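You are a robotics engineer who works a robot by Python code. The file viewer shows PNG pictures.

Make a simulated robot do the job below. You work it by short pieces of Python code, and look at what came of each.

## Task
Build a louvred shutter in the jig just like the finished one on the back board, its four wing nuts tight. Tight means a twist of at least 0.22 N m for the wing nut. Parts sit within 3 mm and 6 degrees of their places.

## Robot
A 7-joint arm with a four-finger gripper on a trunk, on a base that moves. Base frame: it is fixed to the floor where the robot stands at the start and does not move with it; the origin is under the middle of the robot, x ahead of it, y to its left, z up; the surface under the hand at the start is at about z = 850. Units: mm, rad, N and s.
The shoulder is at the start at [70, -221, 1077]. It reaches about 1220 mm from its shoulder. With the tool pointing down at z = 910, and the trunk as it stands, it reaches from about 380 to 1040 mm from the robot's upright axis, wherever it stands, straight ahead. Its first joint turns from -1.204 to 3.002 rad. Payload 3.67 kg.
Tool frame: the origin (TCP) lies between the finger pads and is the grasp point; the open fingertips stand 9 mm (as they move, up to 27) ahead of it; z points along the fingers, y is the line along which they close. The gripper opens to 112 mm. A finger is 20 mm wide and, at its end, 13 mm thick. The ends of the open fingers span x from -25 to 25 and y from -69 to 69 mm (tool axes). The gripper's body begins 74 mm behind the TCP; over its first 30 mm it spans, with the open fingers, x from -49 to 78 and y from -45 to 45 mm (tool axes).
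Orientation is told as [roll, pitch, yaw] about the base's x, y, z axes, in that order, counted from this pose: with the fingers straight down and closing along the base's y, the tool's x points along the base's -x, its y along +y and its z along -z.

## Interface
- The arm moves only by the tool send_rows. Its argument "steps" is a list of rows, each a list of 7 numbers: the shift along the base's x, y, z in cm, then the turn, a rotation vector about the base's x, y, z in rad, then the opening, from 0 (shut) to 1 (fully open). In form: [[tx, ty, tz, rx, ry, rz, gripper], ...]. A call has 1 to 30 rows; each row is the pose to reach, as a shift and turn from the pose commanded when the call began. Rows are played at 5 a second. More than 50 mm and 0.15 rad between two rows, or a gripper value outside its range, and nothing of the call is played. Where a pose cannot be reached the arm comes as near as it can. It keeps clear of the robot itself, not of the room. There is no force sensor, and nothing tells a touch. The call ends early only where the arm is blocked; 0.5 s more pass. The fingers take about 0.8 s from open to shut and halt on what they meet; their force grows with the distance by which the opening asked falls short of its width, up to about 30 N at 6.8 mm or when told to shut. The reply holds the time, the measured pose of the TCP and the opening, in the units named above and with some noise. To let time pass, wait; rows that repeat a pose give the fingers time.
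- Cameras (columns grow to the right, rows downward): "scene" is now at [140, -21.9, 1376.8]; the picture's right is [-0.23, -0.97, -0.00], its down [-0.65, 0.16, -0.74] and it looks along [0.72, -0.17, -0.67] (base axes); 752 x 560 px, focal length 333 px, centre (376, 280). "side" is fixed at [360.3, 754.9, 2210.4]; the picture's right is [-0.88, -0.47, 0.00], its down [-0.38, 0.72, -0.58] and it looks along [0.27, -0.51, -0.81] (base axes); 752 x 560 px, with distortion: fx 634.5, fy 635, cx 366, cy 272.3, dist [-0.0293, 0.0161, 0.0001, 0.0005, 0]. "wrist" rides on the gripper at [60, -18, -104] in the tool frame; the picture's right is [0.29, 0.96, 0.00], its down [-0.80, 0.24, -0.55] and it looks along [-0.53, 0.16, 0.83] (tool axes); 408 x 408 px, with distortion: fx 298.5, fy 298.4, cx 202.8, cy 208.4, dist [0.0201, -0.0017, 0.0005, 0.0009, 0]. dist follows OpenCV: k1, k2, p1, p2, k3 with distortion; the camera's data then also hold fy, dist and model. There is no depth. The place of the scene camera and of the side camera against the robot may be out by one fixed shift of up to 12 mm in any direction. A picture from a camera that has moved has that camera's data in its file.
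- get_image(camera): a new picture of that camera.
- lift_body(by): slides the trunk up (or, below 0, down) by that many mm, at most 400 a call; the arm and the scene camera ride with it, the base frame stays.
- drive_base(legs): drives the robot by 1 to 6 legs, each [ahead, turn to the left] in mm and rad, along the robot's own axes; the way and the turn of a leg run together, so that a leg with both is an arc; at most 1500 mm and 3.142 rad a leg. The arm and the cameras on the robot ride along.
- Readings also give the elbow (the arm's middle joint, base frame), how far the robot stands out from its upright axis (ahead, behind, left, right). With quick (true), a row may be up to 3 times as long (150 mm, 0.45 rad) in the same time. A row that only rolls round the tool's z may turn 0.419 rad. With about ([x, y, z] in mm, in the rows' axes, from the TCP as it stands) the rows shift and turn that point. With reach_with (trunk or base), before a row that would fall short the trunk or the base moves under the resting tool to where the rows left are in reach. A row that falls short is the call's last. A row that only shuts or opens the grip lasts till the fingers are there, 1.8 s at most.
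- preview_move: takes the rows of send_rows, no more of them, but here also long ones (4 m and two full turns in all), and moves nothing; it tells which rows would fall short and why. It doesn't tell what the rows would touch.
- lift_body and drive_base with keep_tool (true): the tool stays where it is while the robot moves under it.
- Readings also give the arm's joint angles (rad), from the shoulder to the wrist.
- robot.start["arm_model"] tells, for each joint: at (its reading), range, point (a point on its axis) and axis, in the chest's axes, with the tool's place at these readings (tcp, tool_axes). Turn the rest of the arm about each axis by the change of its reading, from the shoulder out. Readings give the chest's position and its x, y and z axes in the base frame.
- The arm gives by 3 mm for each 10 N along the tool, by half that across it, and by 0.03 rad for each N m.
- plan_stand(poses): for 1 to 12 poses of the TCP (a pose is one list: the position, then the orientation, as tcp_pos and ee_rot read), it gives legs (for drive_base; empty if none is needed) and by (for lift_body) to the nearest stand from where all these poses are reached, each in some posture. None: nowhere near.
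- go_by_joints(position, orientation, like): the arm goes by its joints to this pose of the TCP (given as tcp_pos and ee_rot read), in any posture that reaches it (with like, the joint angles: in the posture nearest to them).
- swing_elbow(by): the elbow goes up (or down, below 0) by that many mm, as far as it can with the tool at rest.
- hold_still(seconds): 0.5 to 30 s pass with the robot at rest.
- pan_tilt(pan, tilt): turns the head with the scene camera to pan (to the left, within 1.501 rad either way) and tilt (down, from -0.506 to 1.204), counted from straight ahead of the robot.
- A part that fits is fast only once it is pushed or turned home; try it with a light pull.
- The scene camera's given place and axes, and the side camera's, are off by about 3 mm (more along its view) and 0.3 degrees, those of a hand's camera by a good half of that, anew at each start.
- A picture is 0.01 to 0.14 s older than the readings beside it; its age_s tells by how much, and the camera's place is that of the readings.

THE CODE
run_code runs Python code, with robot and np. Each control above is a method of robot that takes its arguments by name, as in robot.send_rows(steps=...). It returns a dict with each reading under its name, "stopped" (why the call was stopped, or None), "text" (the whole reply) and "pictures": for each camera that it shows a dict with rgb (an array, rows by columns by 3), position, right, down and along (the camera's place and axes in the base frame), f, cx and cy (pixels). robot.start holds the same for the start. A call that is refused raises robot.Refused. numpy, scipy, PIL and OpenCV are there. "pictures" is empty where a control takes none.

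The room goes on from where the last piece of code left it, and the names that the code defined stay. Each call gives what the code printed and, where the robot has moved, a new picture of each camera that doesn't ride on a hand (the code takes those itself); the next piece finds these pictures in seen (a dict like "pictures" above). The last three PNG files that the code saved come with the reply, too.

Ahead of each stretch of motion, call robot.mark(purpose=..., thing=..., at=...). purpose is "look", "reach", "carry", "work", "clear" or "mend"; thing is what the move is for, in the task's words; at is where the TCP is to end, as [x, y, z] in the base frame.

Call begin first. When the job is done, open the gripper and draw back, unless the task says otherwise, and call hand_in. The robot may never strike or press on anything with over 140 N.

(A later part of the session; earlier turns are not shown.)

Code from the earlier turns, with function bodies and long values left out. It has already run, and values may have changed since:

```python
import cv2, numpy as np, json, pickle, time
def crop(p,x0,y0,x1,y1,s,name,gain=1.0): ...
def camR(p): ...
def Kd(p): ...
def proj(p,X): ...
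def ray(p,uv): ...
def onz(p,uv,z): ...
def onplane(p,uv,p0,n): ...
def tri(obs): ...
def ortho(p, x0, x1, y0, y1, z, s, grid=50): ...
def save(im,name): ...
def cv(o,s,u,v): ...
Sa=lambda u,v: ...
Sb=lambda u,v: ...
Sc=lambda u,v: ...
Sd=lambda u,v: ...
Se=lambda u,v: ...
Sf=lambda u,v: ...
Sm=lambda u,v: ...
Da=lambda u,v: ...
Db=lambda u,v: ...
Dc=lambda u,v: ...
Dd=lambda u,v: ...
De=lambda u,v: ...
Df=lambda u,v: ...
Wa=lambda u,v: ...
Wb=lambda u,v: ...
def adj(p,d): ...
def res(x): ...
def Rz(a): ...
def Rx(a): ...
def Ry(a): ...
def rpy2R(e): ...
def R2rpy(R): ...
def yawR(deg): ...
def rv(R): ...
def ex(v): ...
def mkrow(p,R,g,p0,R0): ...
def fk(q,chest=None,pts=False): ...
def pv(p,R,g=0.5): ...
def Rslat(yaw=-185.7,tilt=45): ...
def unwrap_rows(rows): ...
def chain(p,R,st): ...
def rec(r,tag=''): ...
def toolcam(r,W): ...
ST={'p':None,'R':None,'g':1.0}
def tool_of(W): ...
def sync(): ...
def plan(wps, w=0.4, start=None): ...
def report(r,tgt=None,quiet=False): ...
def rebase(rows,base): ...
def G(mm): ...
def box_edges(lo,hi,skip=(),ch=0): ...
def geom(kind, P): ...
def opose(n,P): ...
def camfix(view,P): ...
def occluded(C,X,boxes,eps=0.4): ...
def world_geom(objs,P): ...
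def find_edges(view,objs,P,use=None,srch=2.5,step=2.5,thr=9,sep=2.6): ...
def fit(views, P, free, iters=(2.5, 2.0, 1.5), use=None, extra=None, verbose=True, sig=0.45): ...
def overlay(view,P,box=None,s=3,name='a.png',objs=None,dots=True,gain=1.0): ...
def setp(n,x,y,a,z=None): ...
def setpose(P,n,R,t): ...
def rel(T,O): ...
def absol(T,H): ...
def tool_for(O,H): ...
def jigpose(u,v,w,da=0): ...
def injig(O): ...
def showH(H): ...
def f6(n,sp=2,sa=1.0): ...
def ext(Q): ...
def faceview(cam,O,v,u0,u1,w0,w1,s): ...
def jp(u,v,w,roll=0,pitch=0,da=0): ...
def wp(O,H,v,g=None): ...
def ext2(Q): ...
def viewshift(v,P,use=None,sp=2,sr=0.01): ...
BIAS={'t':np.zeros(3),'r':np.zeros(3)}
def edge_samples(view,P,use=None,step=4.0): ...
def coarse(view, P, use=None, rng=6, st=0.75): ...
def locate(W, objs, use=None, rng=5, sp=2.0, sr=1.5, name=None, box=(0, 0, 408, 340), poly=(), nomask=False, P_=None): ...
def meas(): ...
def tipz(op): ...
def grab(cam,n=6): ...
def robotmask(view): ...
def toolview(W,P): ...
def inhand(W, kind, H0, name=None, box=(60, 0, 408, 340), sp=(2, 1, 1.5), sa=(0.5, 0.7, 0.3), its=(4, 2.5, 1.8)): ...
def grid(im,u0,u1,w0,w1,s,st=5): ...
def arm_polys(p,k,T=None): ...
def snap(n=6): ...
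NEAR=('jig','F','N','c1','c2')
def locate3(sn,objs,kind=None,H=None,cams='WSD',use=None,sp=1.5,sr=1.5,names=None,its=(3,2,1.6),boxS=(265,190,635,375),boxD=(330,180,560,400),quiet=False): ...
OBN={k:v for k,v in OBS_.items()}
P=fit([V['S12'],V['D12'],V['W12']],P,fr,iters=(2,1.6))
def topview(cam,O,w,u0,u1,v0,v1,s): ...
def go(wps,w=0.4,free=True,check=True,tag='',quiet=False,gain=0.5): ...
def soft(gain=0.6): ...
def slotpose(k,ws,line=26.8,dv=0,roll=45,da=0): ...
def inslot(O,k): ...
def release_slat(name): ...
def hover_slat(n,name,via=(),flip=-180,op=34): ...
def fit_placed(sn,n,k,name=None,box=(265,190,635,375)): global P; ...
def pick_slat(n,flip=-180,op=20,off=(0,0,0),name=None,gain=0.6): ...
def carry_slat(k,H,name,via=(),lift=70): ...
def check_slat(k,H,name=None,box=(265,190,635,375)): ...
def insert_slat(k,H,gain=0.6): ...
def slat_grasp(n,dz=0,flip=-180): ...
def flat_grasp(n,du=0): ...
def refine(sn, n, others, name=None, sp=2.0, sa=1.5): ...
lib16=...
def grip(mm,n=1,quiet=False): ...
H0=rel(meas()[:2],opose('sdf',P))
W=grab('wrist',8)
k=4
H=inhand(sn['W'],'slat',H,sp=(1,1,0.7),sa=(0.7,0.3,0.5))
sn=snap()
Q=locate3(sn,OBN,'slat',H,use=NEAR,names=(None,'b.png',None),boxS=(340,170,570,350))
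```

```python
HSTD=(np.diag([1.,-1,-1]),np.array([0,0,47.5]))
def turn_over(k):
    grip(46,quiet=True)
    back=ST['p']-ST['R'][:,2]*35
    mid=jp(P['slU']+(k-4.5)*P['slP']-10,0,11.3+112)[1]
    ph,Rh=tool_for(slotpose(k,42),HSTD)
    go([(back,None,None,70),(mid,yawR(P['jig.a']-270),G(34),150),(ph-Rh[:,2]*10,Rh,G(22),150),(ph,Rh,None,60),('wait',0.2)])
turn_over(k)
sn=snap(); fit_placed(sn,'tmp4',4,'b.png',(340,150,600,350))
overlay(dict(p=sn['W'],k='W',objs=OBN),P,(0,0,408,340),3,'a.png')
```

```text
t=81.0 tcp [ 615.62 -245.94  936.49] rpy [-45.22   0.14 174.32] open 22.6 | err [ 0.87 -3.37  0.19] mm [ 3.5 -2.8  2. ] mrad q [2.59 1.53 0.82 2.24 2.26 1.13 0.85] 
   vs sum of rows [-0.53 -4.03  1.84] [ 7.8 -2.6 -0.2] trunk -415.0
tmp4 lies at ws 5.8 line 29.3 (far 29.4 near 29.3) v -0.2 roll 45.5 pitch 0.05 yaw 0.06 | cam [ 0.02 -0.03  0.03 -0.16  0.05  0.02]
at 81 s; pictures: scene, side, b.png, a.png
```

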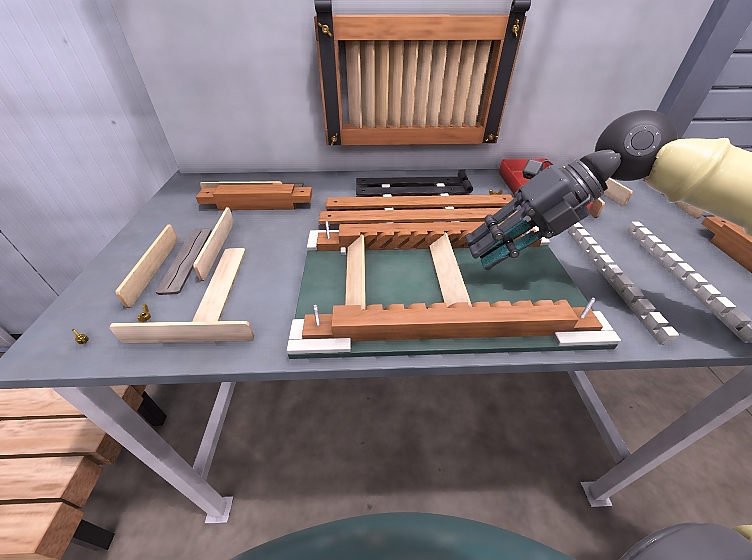

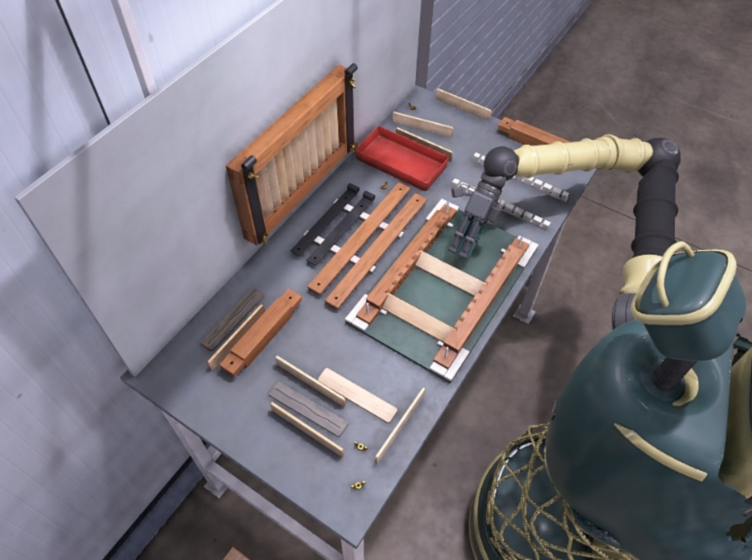

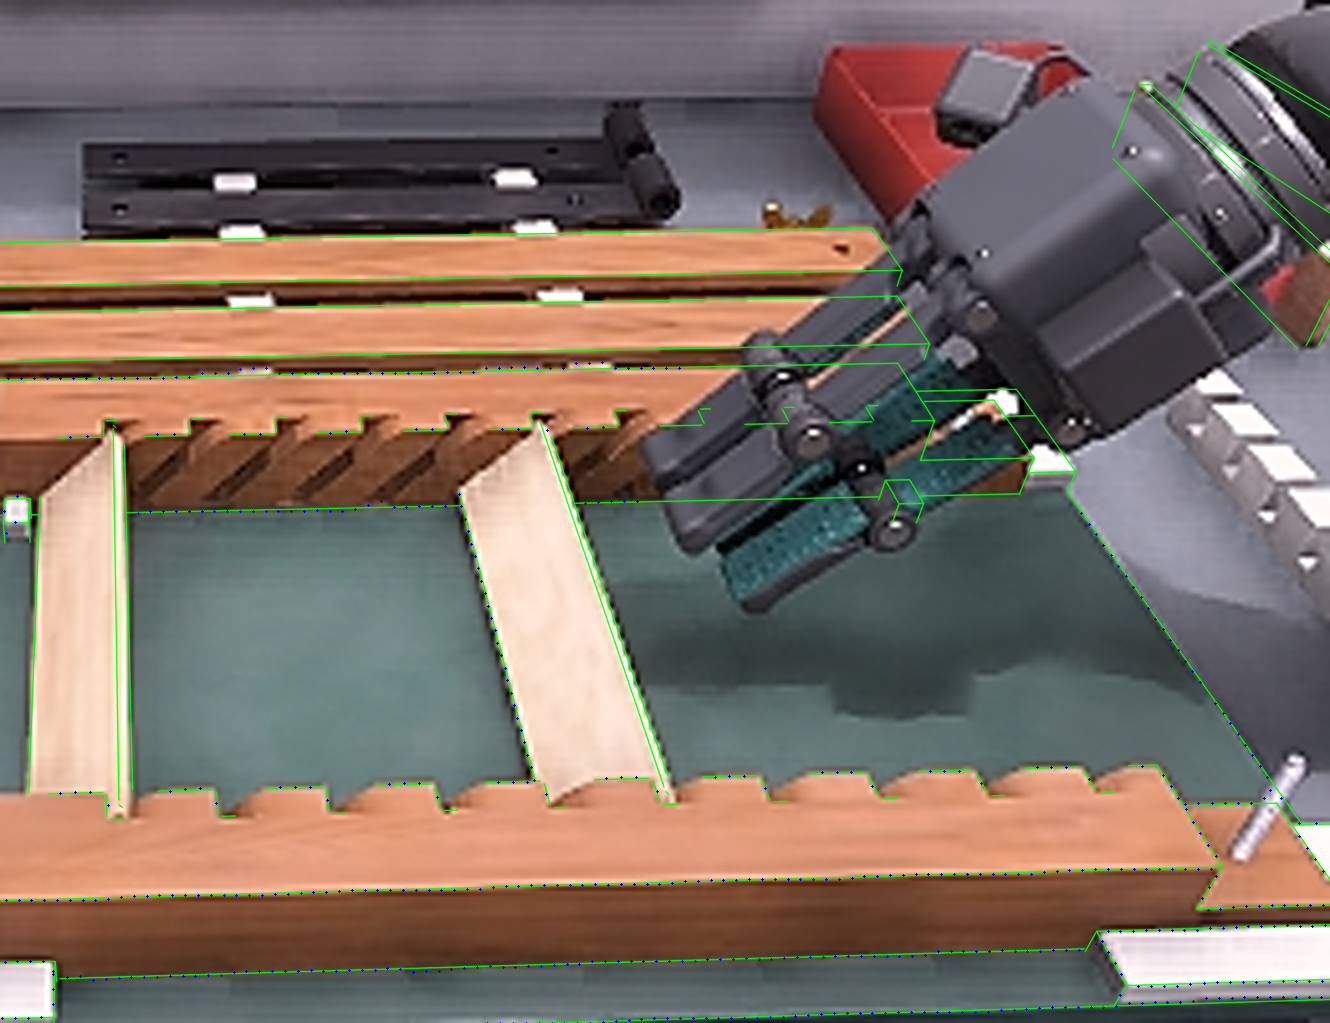

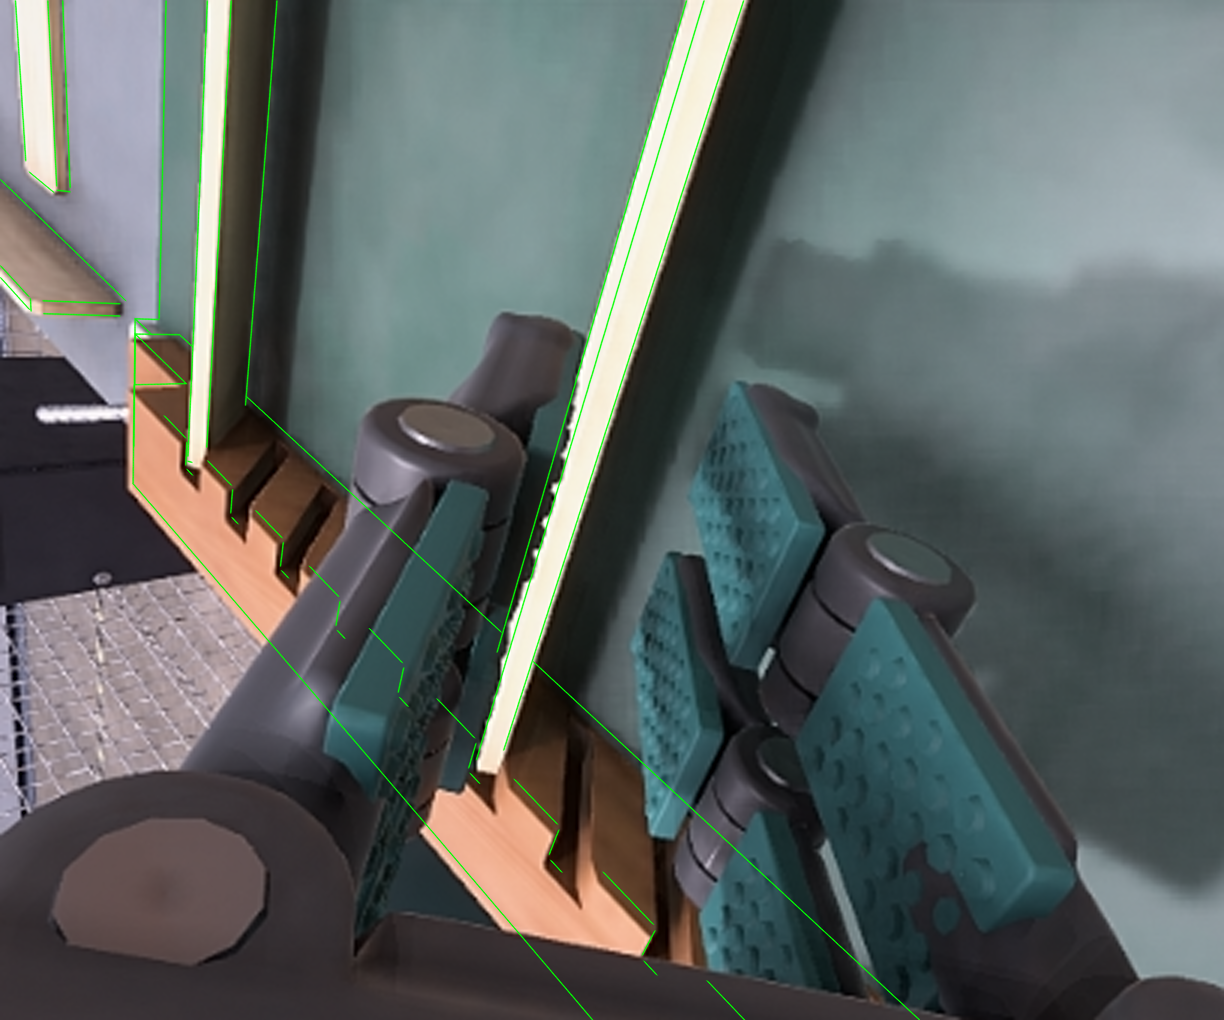

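```python
def regrip(k):
    global P
    Q=dict(P); n='tmp%d'%k; p,R=tool_of(sn['W'])
    vw=dict(p=sn['W'],k='W',objs=OBN,id='tmp',use=[n,'jig','F','N','p9','p8']); us=[n,'jig','F','N']
    vs=dict(p=sn['S'],k='T',objs=OBN,id='ts',poly=sn['pS'],use=us); vd=dict(p=sn['D'],k='D',objs=OBN,id='td',poly=sn['pD'],use=us)
    fr=f6(n,1.5,0.3); fr[n+'.r']=(None,2); keep=list(fr)
    for i in range(6):
        Q['tmp_%d'%i]=(R.T@BIAS['t'])[i] if i<3 else 0; fr['tmp_%d'%i]=(None,1.2) if i<3 else (0,1.2)
        for c in('ts','td'): Q[c+'_%d'%i]=0; fr[c+'_%d'%i]=(0,0.4)
    Q=fit([vw,vs,vd],Q,fr,iters=(3,2,1.6),verbose=False); P.update({a:Q[a] for a in keep}); print(inslot(opose(n,P),k))
    locate(sn['W'],OBN,use=[n,'N'],rng=0,name='a.png'); soft(0.6)
    pg,Rg=tool_for(opose(n,P),(HSTD[0],np.array([0,0,48.5])))
    go([(pg-Rg[:,2]*30,Rg,G(16),60),(pg,Rg,None,50),('wait',0.2)],w=0.3)
    W=grab('wrist',6); locate(W,OBN,use=[n,'N'],rng=0,name='b.png'); H0=rel(meas()[:2],opose(n,P)); showH(H0); return H0
H0=regrip(4)
```

```text
ws 6.7 line 30.8 (far 31.2 near 30.4) v -0.2 roll 46.0 pitch -0.05 yaw 0.18
located: bias [ 0.09  4.34 -3.21] mrad [-1.1 -0.6  0.8] n 195 med 0.1
t=82.7 tcp [ 619.16 -202.26  899.63] rpy [-45.66  -0.11 174.57] open 15.8 | err [ 0.5   2.55 -1.52] mm [-5.2  3.2  3.2] mrad q [2.53 1.46 0.78 2.28 2.24 0.98 0.84] 
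   vs sum of rows [ 0.17 -1.58  1.04] [1.2 1.9 2. ] trunk -415.0
located: bias [ 0.51  2.56 -2.55] mrad [-0.6 -1.8  0.7] n 236 med 0.32
in hand: t [-0.68 -0.26 47.29] rot [-179.72    0.19    0.06]
at 83 s; pictures: scene, side, a.png, b.png
```

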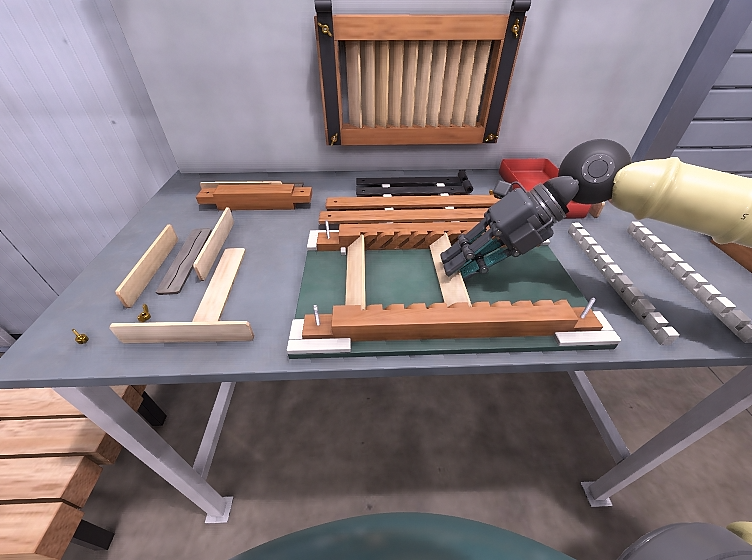

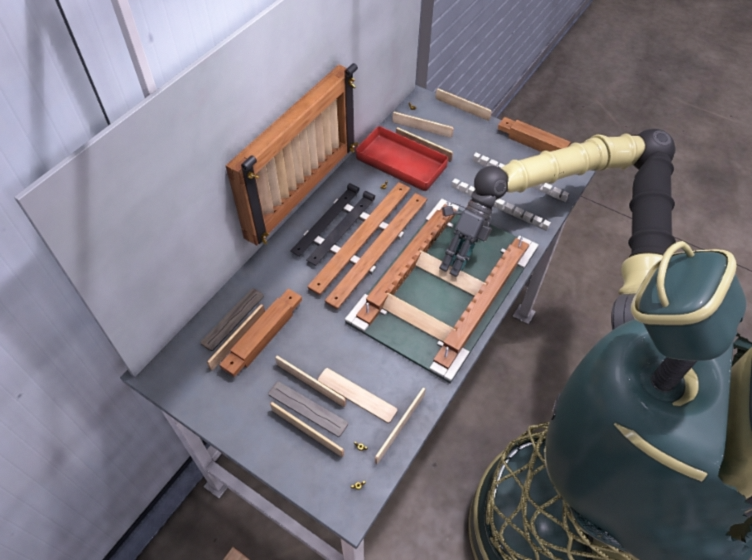

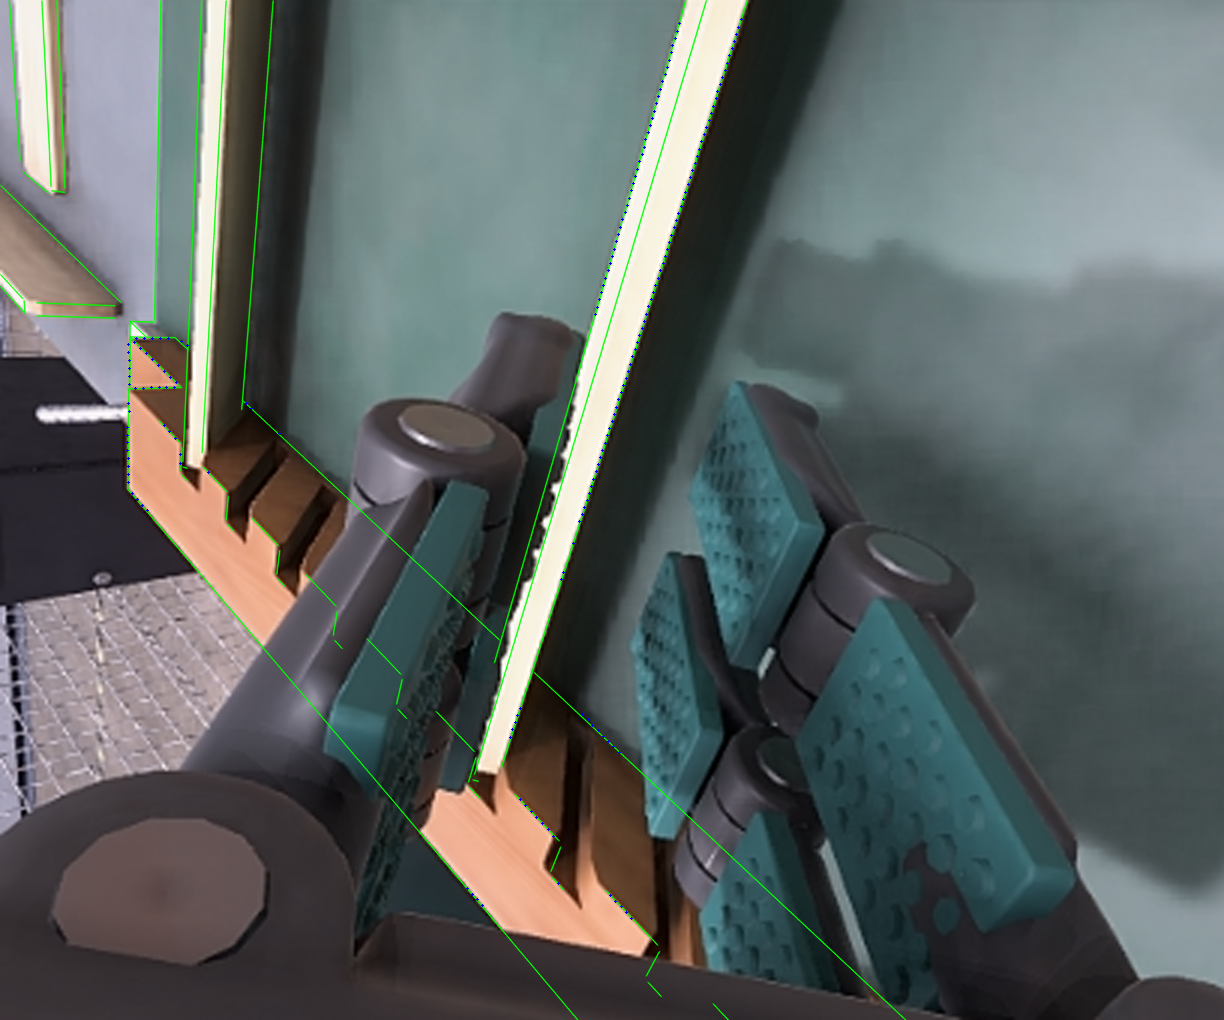

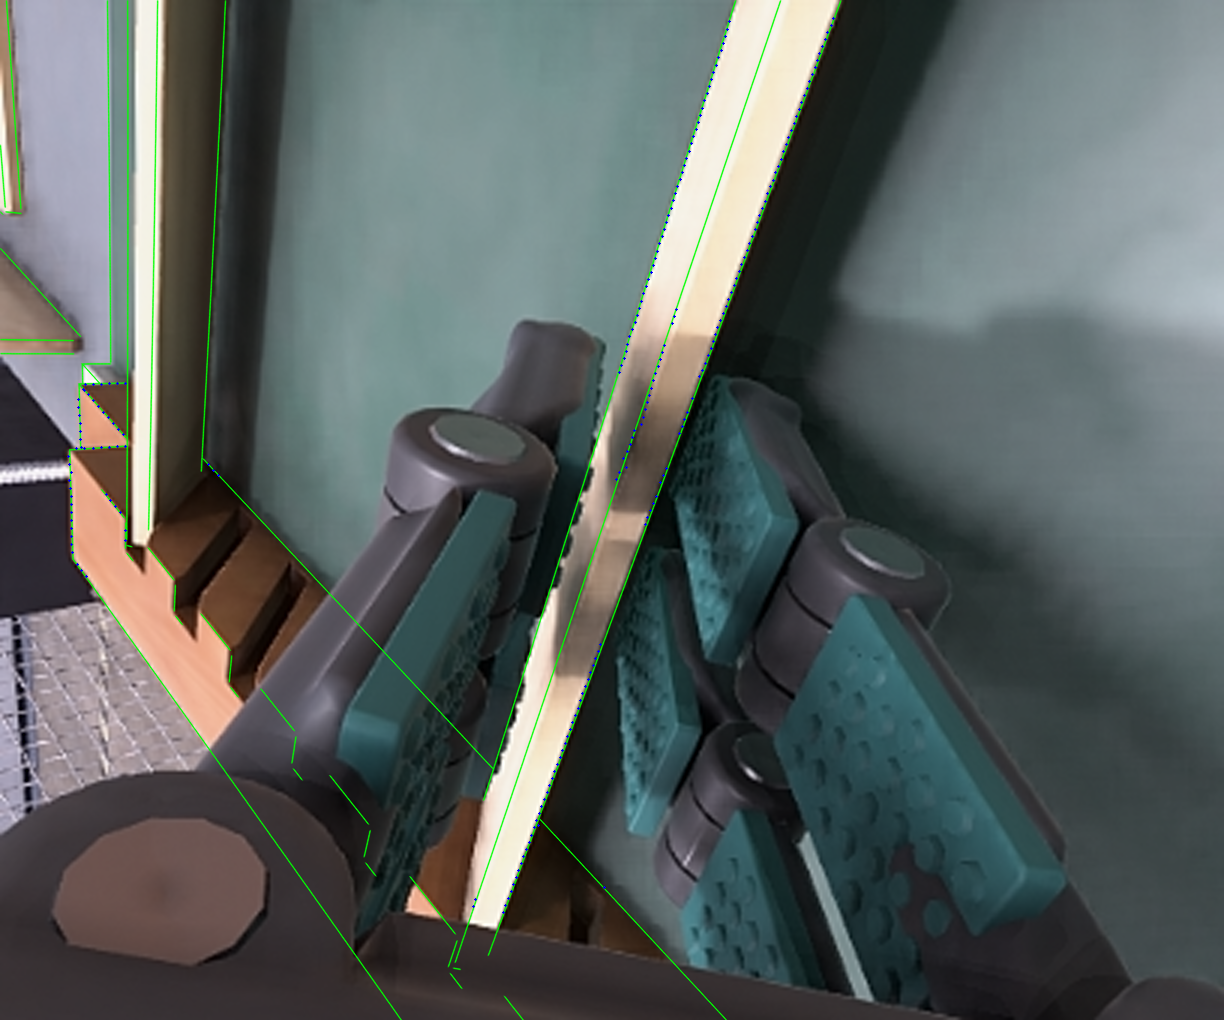

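```python
def close_on_slat(H0,name=None):
    r=grip([9.5,3,0])
    if not 4<r['opening']<8: raise RuntimeError('no slat in the hand')
    W=grab('wrist',8)
    H1=(np.diag([1.,-1,-1]) if H0[0][0,0]>0 else np.diag([-1.,1,-1]),np.array([H0[1][0],0,H0[1][2]]))
    H=inhand(W,'slat',H1,name,sp=(0.05,0.3,1.0),sa=(0.5,0.4,0.3))
    if H[0][0,0]<0: H=(H[0]@Rz(np.pi),H[1])
    return H
H=close_on_slat(H0,'a.png'); OBN.pop('tmp4')
sn=check_slat(4,H,'b.png',(340,150,600,350))
```

```text
t=88.7 tcp [ 619.96 -204.36  900.03] rpy [-45.79  -0.09 174.53] open 5.9 q [2.53 1.46 0.78 2.28 2.24 0.98 0.84] 
n 120 in hand: t [-0.68 -0.41 48.43] rot [-179.96    0.05    0.  ]
located: bias [ 0.69  1.71 -2.57] mrad [ 0.6 -1.9  0.1] n [114, 1007, 554] sd [0.45 0.43 0.22 1.11 1.25 1.31]
ws 5.9 line 29.8 (far 30.1 near 29.5) v -0.9 roll 45.9 pitch 0.06 yaw 0.25
at 89 s; pictures: scene, side, a.png, b.png
```

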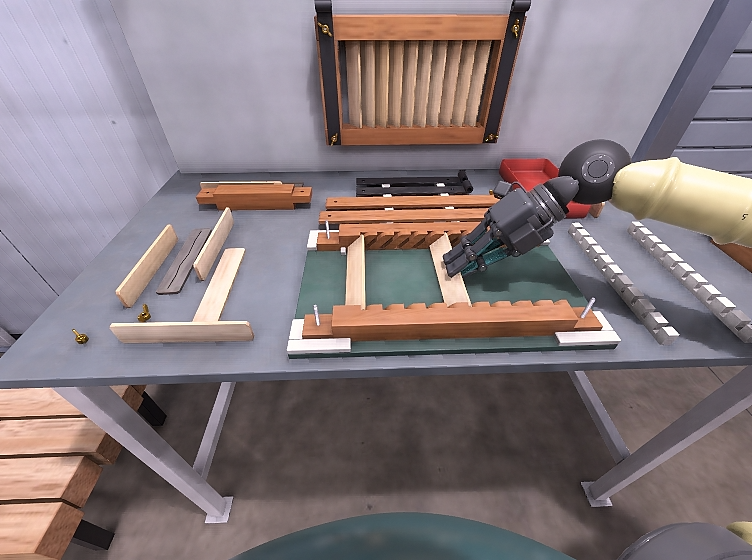

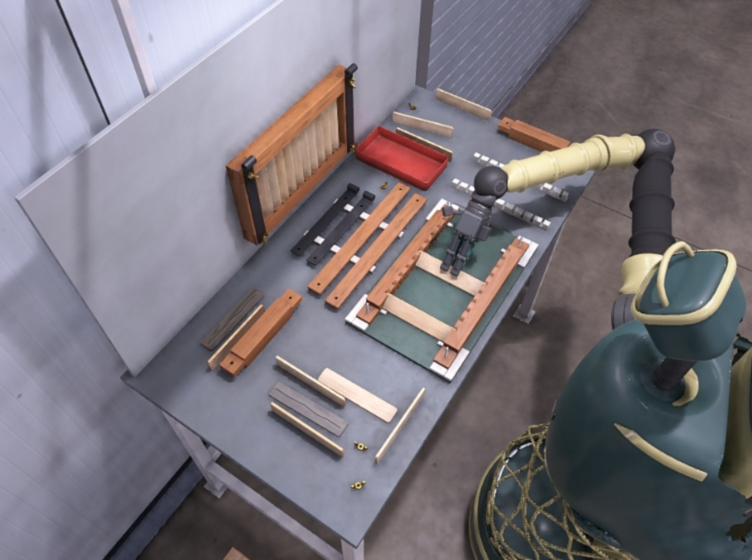

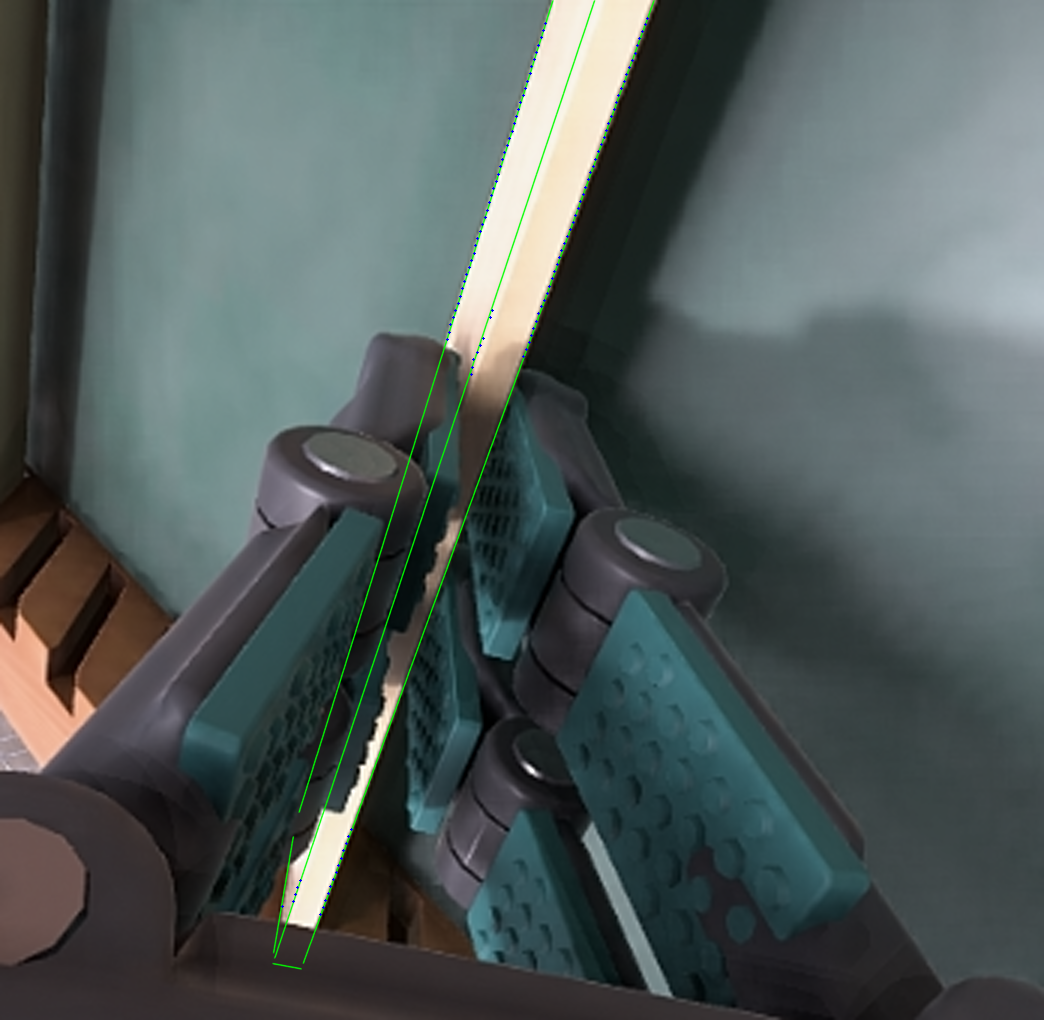

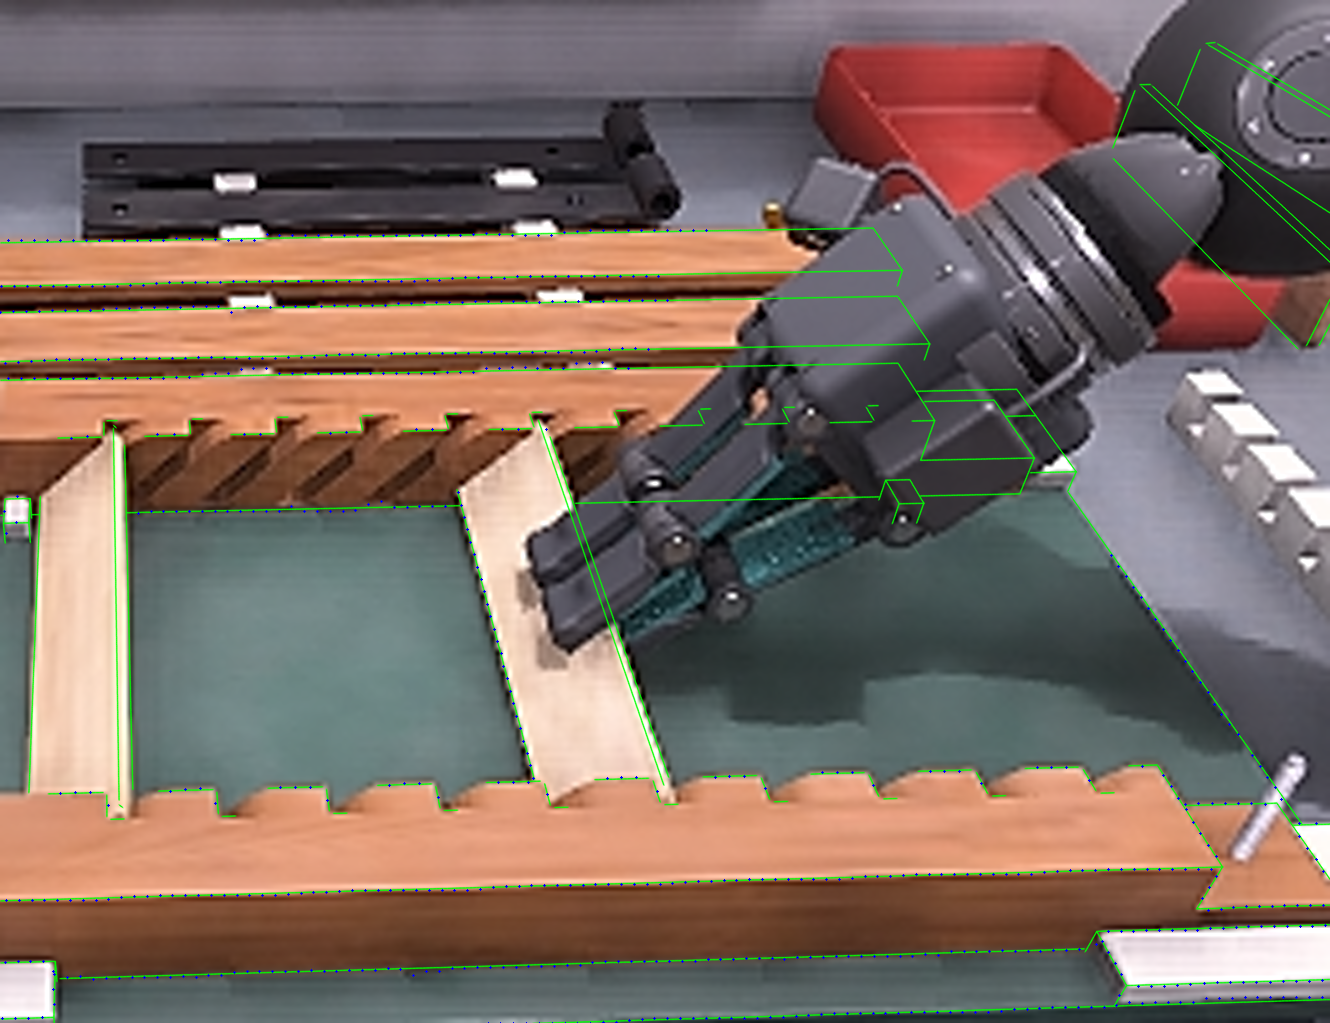

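```python
def transfer(k0,k1,H,name):
    soft(0.7)
    robot.mark(purpose='carry',thing=name,at=tool_for(slotpose(k1,5.3),H)[0].tolist())
    go([wp(slotpose(k0,20,28.6,roll=45.4),H,45),wp(slotpose(k0,46,28.0),H,80),wp(slotpose(k0,62,45),H,120),wp(slotpose(k1,66,27.4),H,150),wp(slotpose(k1,43,27.4),H,70),('wait',0.2)])
transfer(4,8,H,'slat 2'); k=8
sn=check_slat(k,H,'b.png',(300,150,560,350)); _=inhand(sn['W'],'slat',H,sp=(0.05,0.3,1.0),sa=(0.5,0.4,0.3))
```

```text
t=91.8 tcp [ 628.28 -118.27  938.02] rpy [-45.13   0.03 173.91] open 5.9 | err [ 0.06 -1.44  0.34] mm [ 2.7 -1.3 -5.9] mrad q [2.51 1.22 0.82 2.29 2.3  0.81 0.98] 
   vs sum of rows [ 0.18 -3.21  1.47] [ 6.1  0.6 -5.2] trunk -415.0
located: bias [-1.1   1.45 -2.17] mrad [ 1.6 -1.2  1.4] n [71, 932, 546] sd [0.32 0.32 0.24 1.04 1.23 1.15]
ws 43.9 line 26.5 (far 26.1 near 27.0) v 1.2 roll 45.2 pitch -0.01 yaw -0.26
n 145 in hand: t [-0.67 -0.46 49.08] rot [-179.9     0.11   -0.08]
at 92 s; pictures: scene, side, b.png
```

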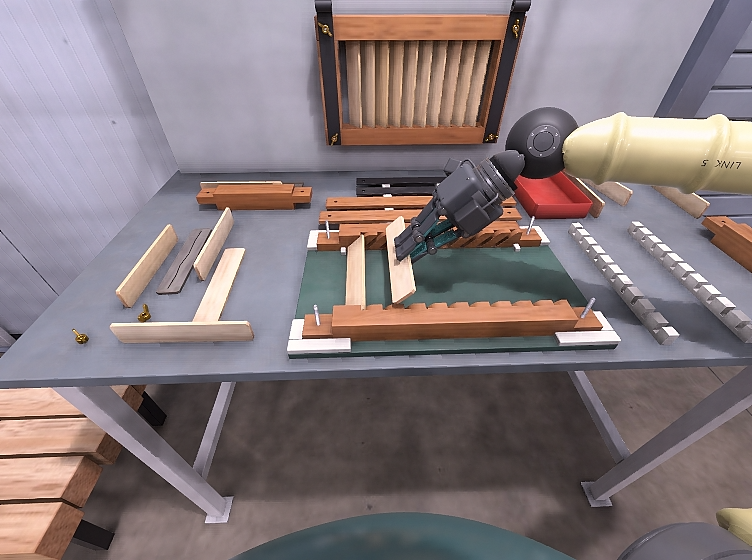

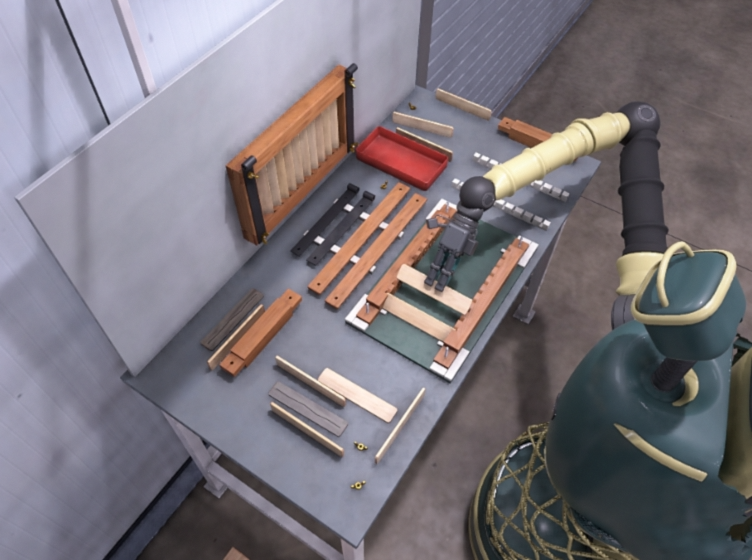

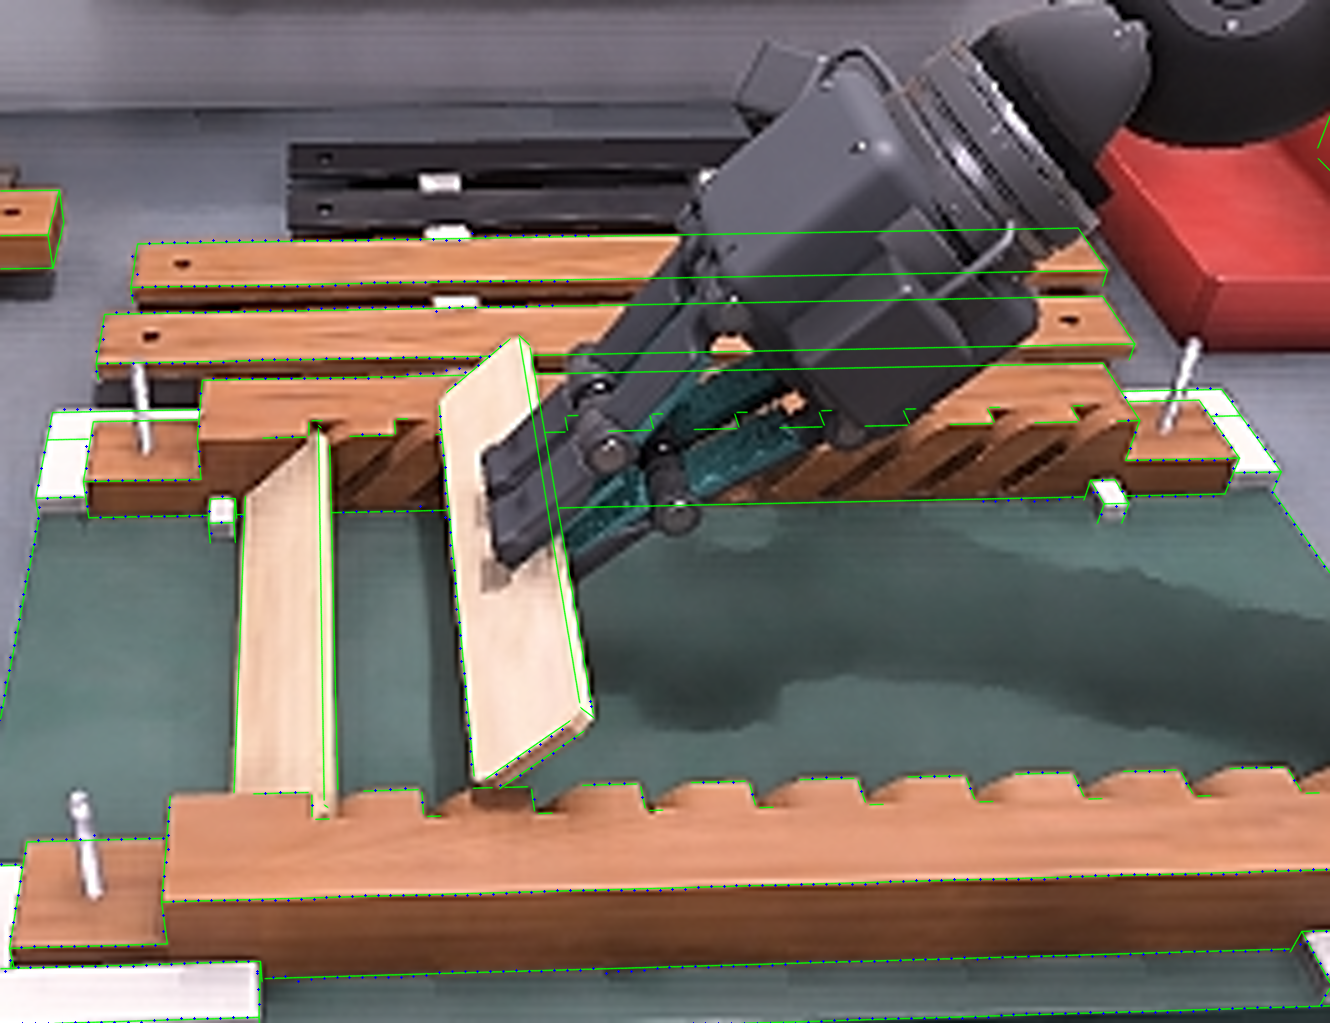

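```python
lib17 = r'''
_plan0=plan if not hasattr(plan,'wrapped') else _plan0
def plan(wps,w=0.4,start=None):
    rows,end=_plan0(wps,w,start); last=ST['g']; db=4.2/112
    tg=[a[2] for a in wps if not isinstance(a[0],str) and a[2] is not None]
    for i in range(len(rows)):
        g=rows[i,6]
        if tg and abs(g-tg[-1])<db and np.all(np.abs(rows[i:,6]-tg[-1])<db+1e-9): g=tg[-1]
        elif abs(g-last)<db: g=last
        rows[i,6]=last=g
    return rows,end
plan.wrapped=True
def insert_slat(k,H,gain=0.55):
    soft(gain)
    go([wp(slotpose(k,36,27.3,da=0.1),H,35),wp(slotpose(k,22,27.8,da=0.1),H,45),wp(slotpose(k,6.8,28.0,da=0.1),H,45)],w=0.3)
def release_slat(name):
    back=ST['p']-ST['R'][:,2]*32
    robot.mark(purpose='clear',thing=name,at=back.tolist())
    grip(13,quiet=True); go([(back,None,None,90)],w=0.3,quiet=True)
def hover_slat(n,name,via=(),flip=-180,op=22,h=50):
    pg,Rg=slat_grasp(n,flip=flip)
    robot.mark(purpose='reach',thing=name,at=pg.tolist())
    go(list(via)+[(pg+[0,0,h+25],Rg,G(op),190),(pg+[0,0,h],Rg,None,90),('wait',0.1)])
def down_to_slat(n,flip=-180,gain=0.5,name=None,others=(),dz=0,off=(0,0,0)):
    soft(gain); pg,Rg=slat_grasp(n,dz,flip); pg=pg+np.array(off,float)
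    go([(pg+[0,0,26],Rg,None,70),(pg,Rg,None,45),('wait',0.1)],w=0.3)
    W=grab('wrist',6); locate(W,OBN,use=[n]+list(others),rng=0,name=name,sp=1.0); H0=rel(meas()[:2],opose(n,P)); showH(H0); return H0
def close_on_slat(H0,name=None):
    r=grip(0)
    if not 4<r['opening']<8: raise RuntimeError('no slat in the hand')
    W=grab('wrist',8)
    H1=(np.diag([1.,-1,-1]) if H0[0][0,0]>0 else np.diag([-1.,1,-1]),np.array([H0[1][0],0,H0[1][2]]))
    H=inhand(W,'slat',H1,name,sp=(0.05,0.3,1.0),sa=(0.5,0.4,0.3))
    if H[0][0,0]<0: H=(H[0]@Rz(np.pi),H[1])
    return H
def carry_slat(k,H,name,via=(),lift=70):
    robot.mark(purpose='carry',thing=name,at=tool_for(slotpose(k,6),H)[0].tolist())
    go([(ST['p']+[0,0,lift],None,None,140)]+list(via)+[wp(slotpose(k,85,40),H,200),wp(slotpose(k,62,27.4),H,110),wp(slotpose(k,43,27.4),H,70),('wait',0.1)])
'''
open('lib17.py','w').write(lib17); exec(lib17)
insert_slat(k,H)
sn=check_slat(k,H,'b.png',(300,150,560,350)); _=inhand(sn['W'],'slat',H,sp=(0.05,0.3,1.0),sa=(0.5,0.4,0.3))
```

```text
t=93.7 tcp [630.67 -80.35 900.88] rpy [-45.28  -0.17 174.51] open 5.9 | err [-1.32 -0.13 -0.6 ] mm [5.6 2.  2.8] mrad q [2.43 1.13 0.81 2.31 2.26 0.67 0.99] 
   vs sum of rows [-0.36 -2.58  0.53] [10.1  2.8 -0.3] trunk -415.0
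located: bias [-1.71  0.95 -0.78] mrad [ 0.2 -0.3  0.2] n [65, 877, 522] sd [1.01 0.4  0.35 1.45 1.44 1.38]
ws 7.7 line 28.2 (far 28.2 near 28.2) v 1.9 roll 45.2 pitch 0.19 yaw 0.19
n 154 in hand: t [-0.67 -0.21 49.12] rot [179.75   0.     0.05]
at 94 s; pictures: scene, side, b.png
```

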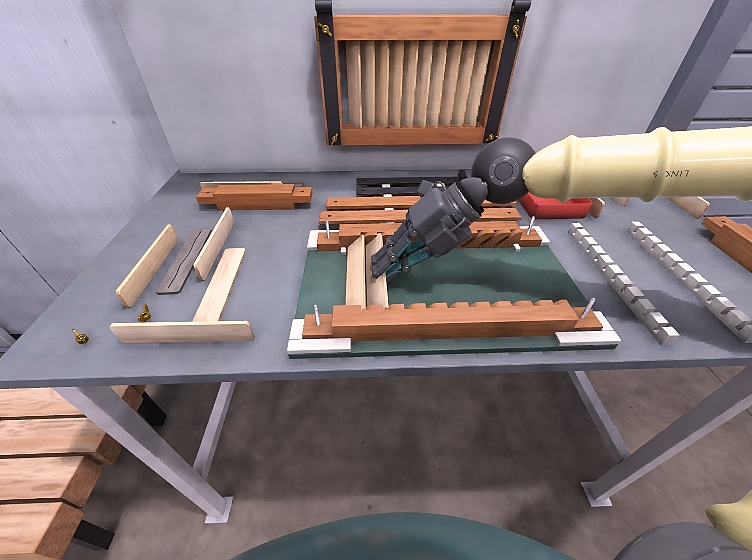

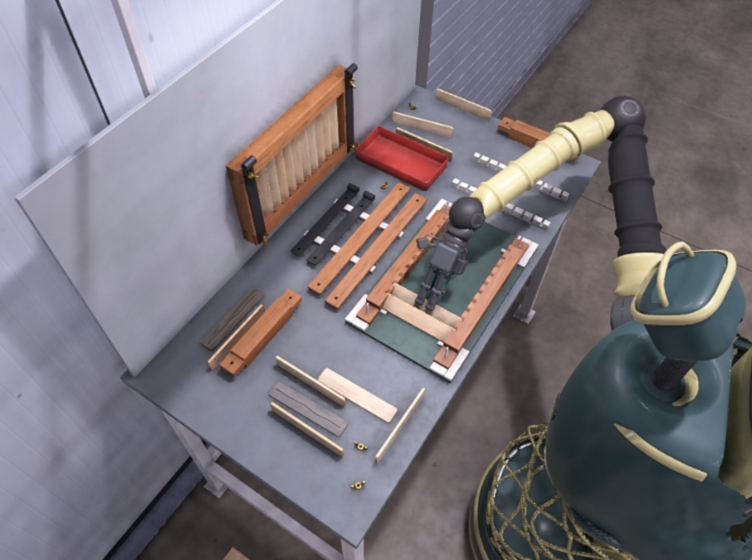

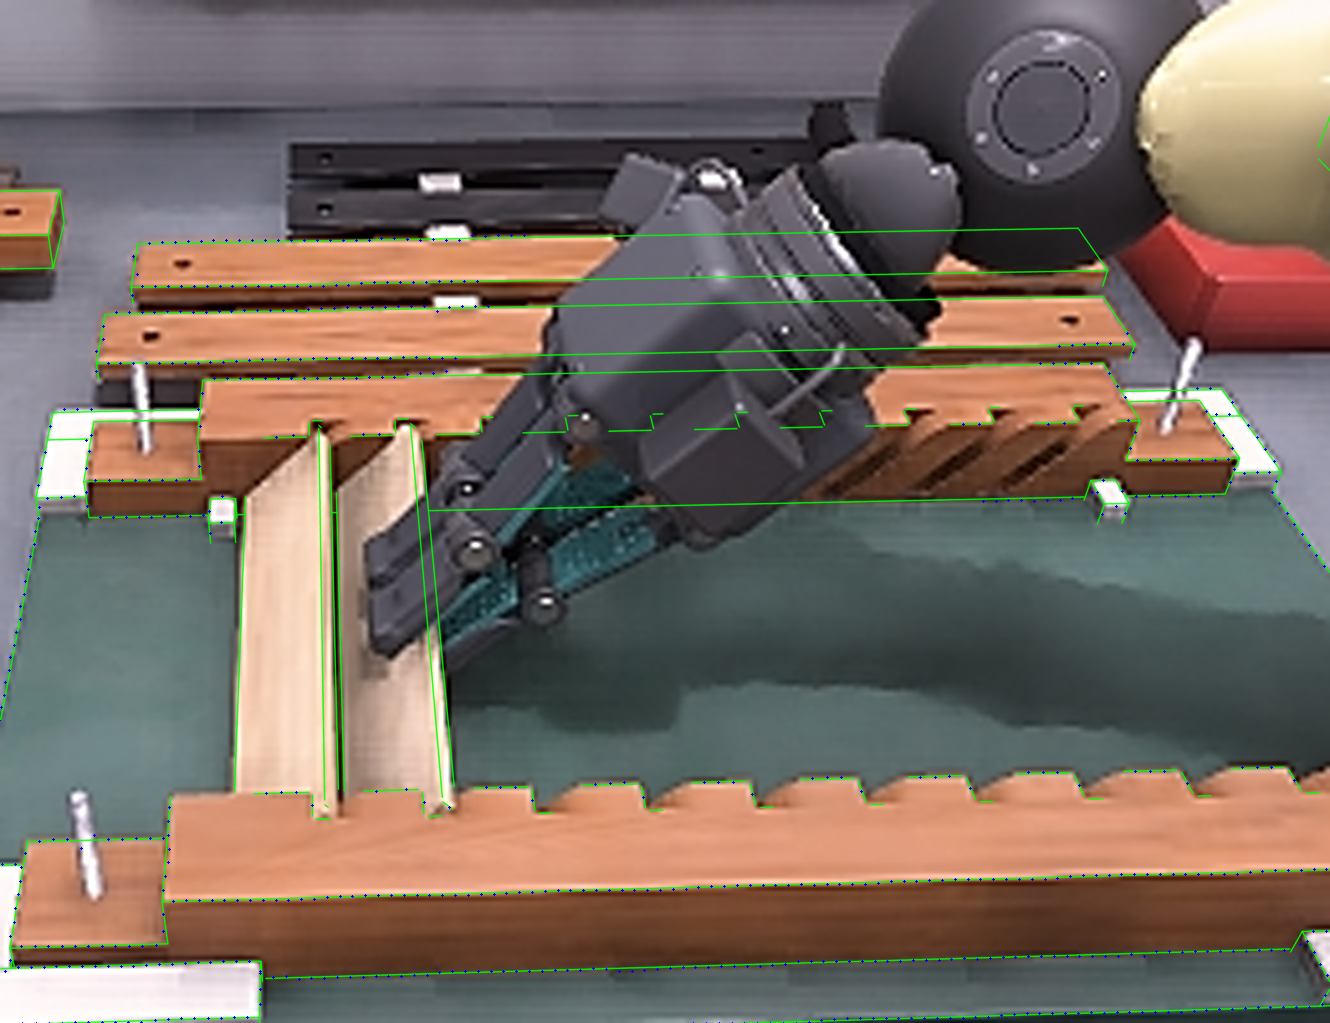

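```python
release_slat('slat 2')
hover_slat('sb','slat 3',via=[(ST['p']+[10,-5,45],None,None,150)])
sn=snap(); fit_placed(sn,'p8',8,'b.png',(290,200,470,340))
refine(sn,'sb',['scf','sa','rl'],'a.png',sp=0.7,sa=0.3)
```

```text
t=99.1 tcp [783.04 238.5  947.03] rpy [ -0.07   0.09 174.34] open 21.6 | err [-1.16  0.38  1.02] mm [ 1.1 -1.6  2. ] mrad q [2.31 0.04 0.94 1.44 2.43 1.24 1.2 ] 
   vs sum of rows [ 0.41 -1.57  0.76] [ 6.9 -3.   0.5] trunk -415.0
p8 lies at ws 5.0 line 26.3 (far 26.3 near 26.4) v -0.2 roll 45.4 pitch 0.01 yaw -0.01 | cam [ 0.06 -0.05  0.09 -0.32  0.16  0.18]
sb moved by [np.float64(-0.29), np.float64(-0.17), np.float64(0.02)] bias [-1.82 -0.02  0.61] [-1.   0.1  1. ]
at 99 s; pictures: scene, side, b.png, a.png
```

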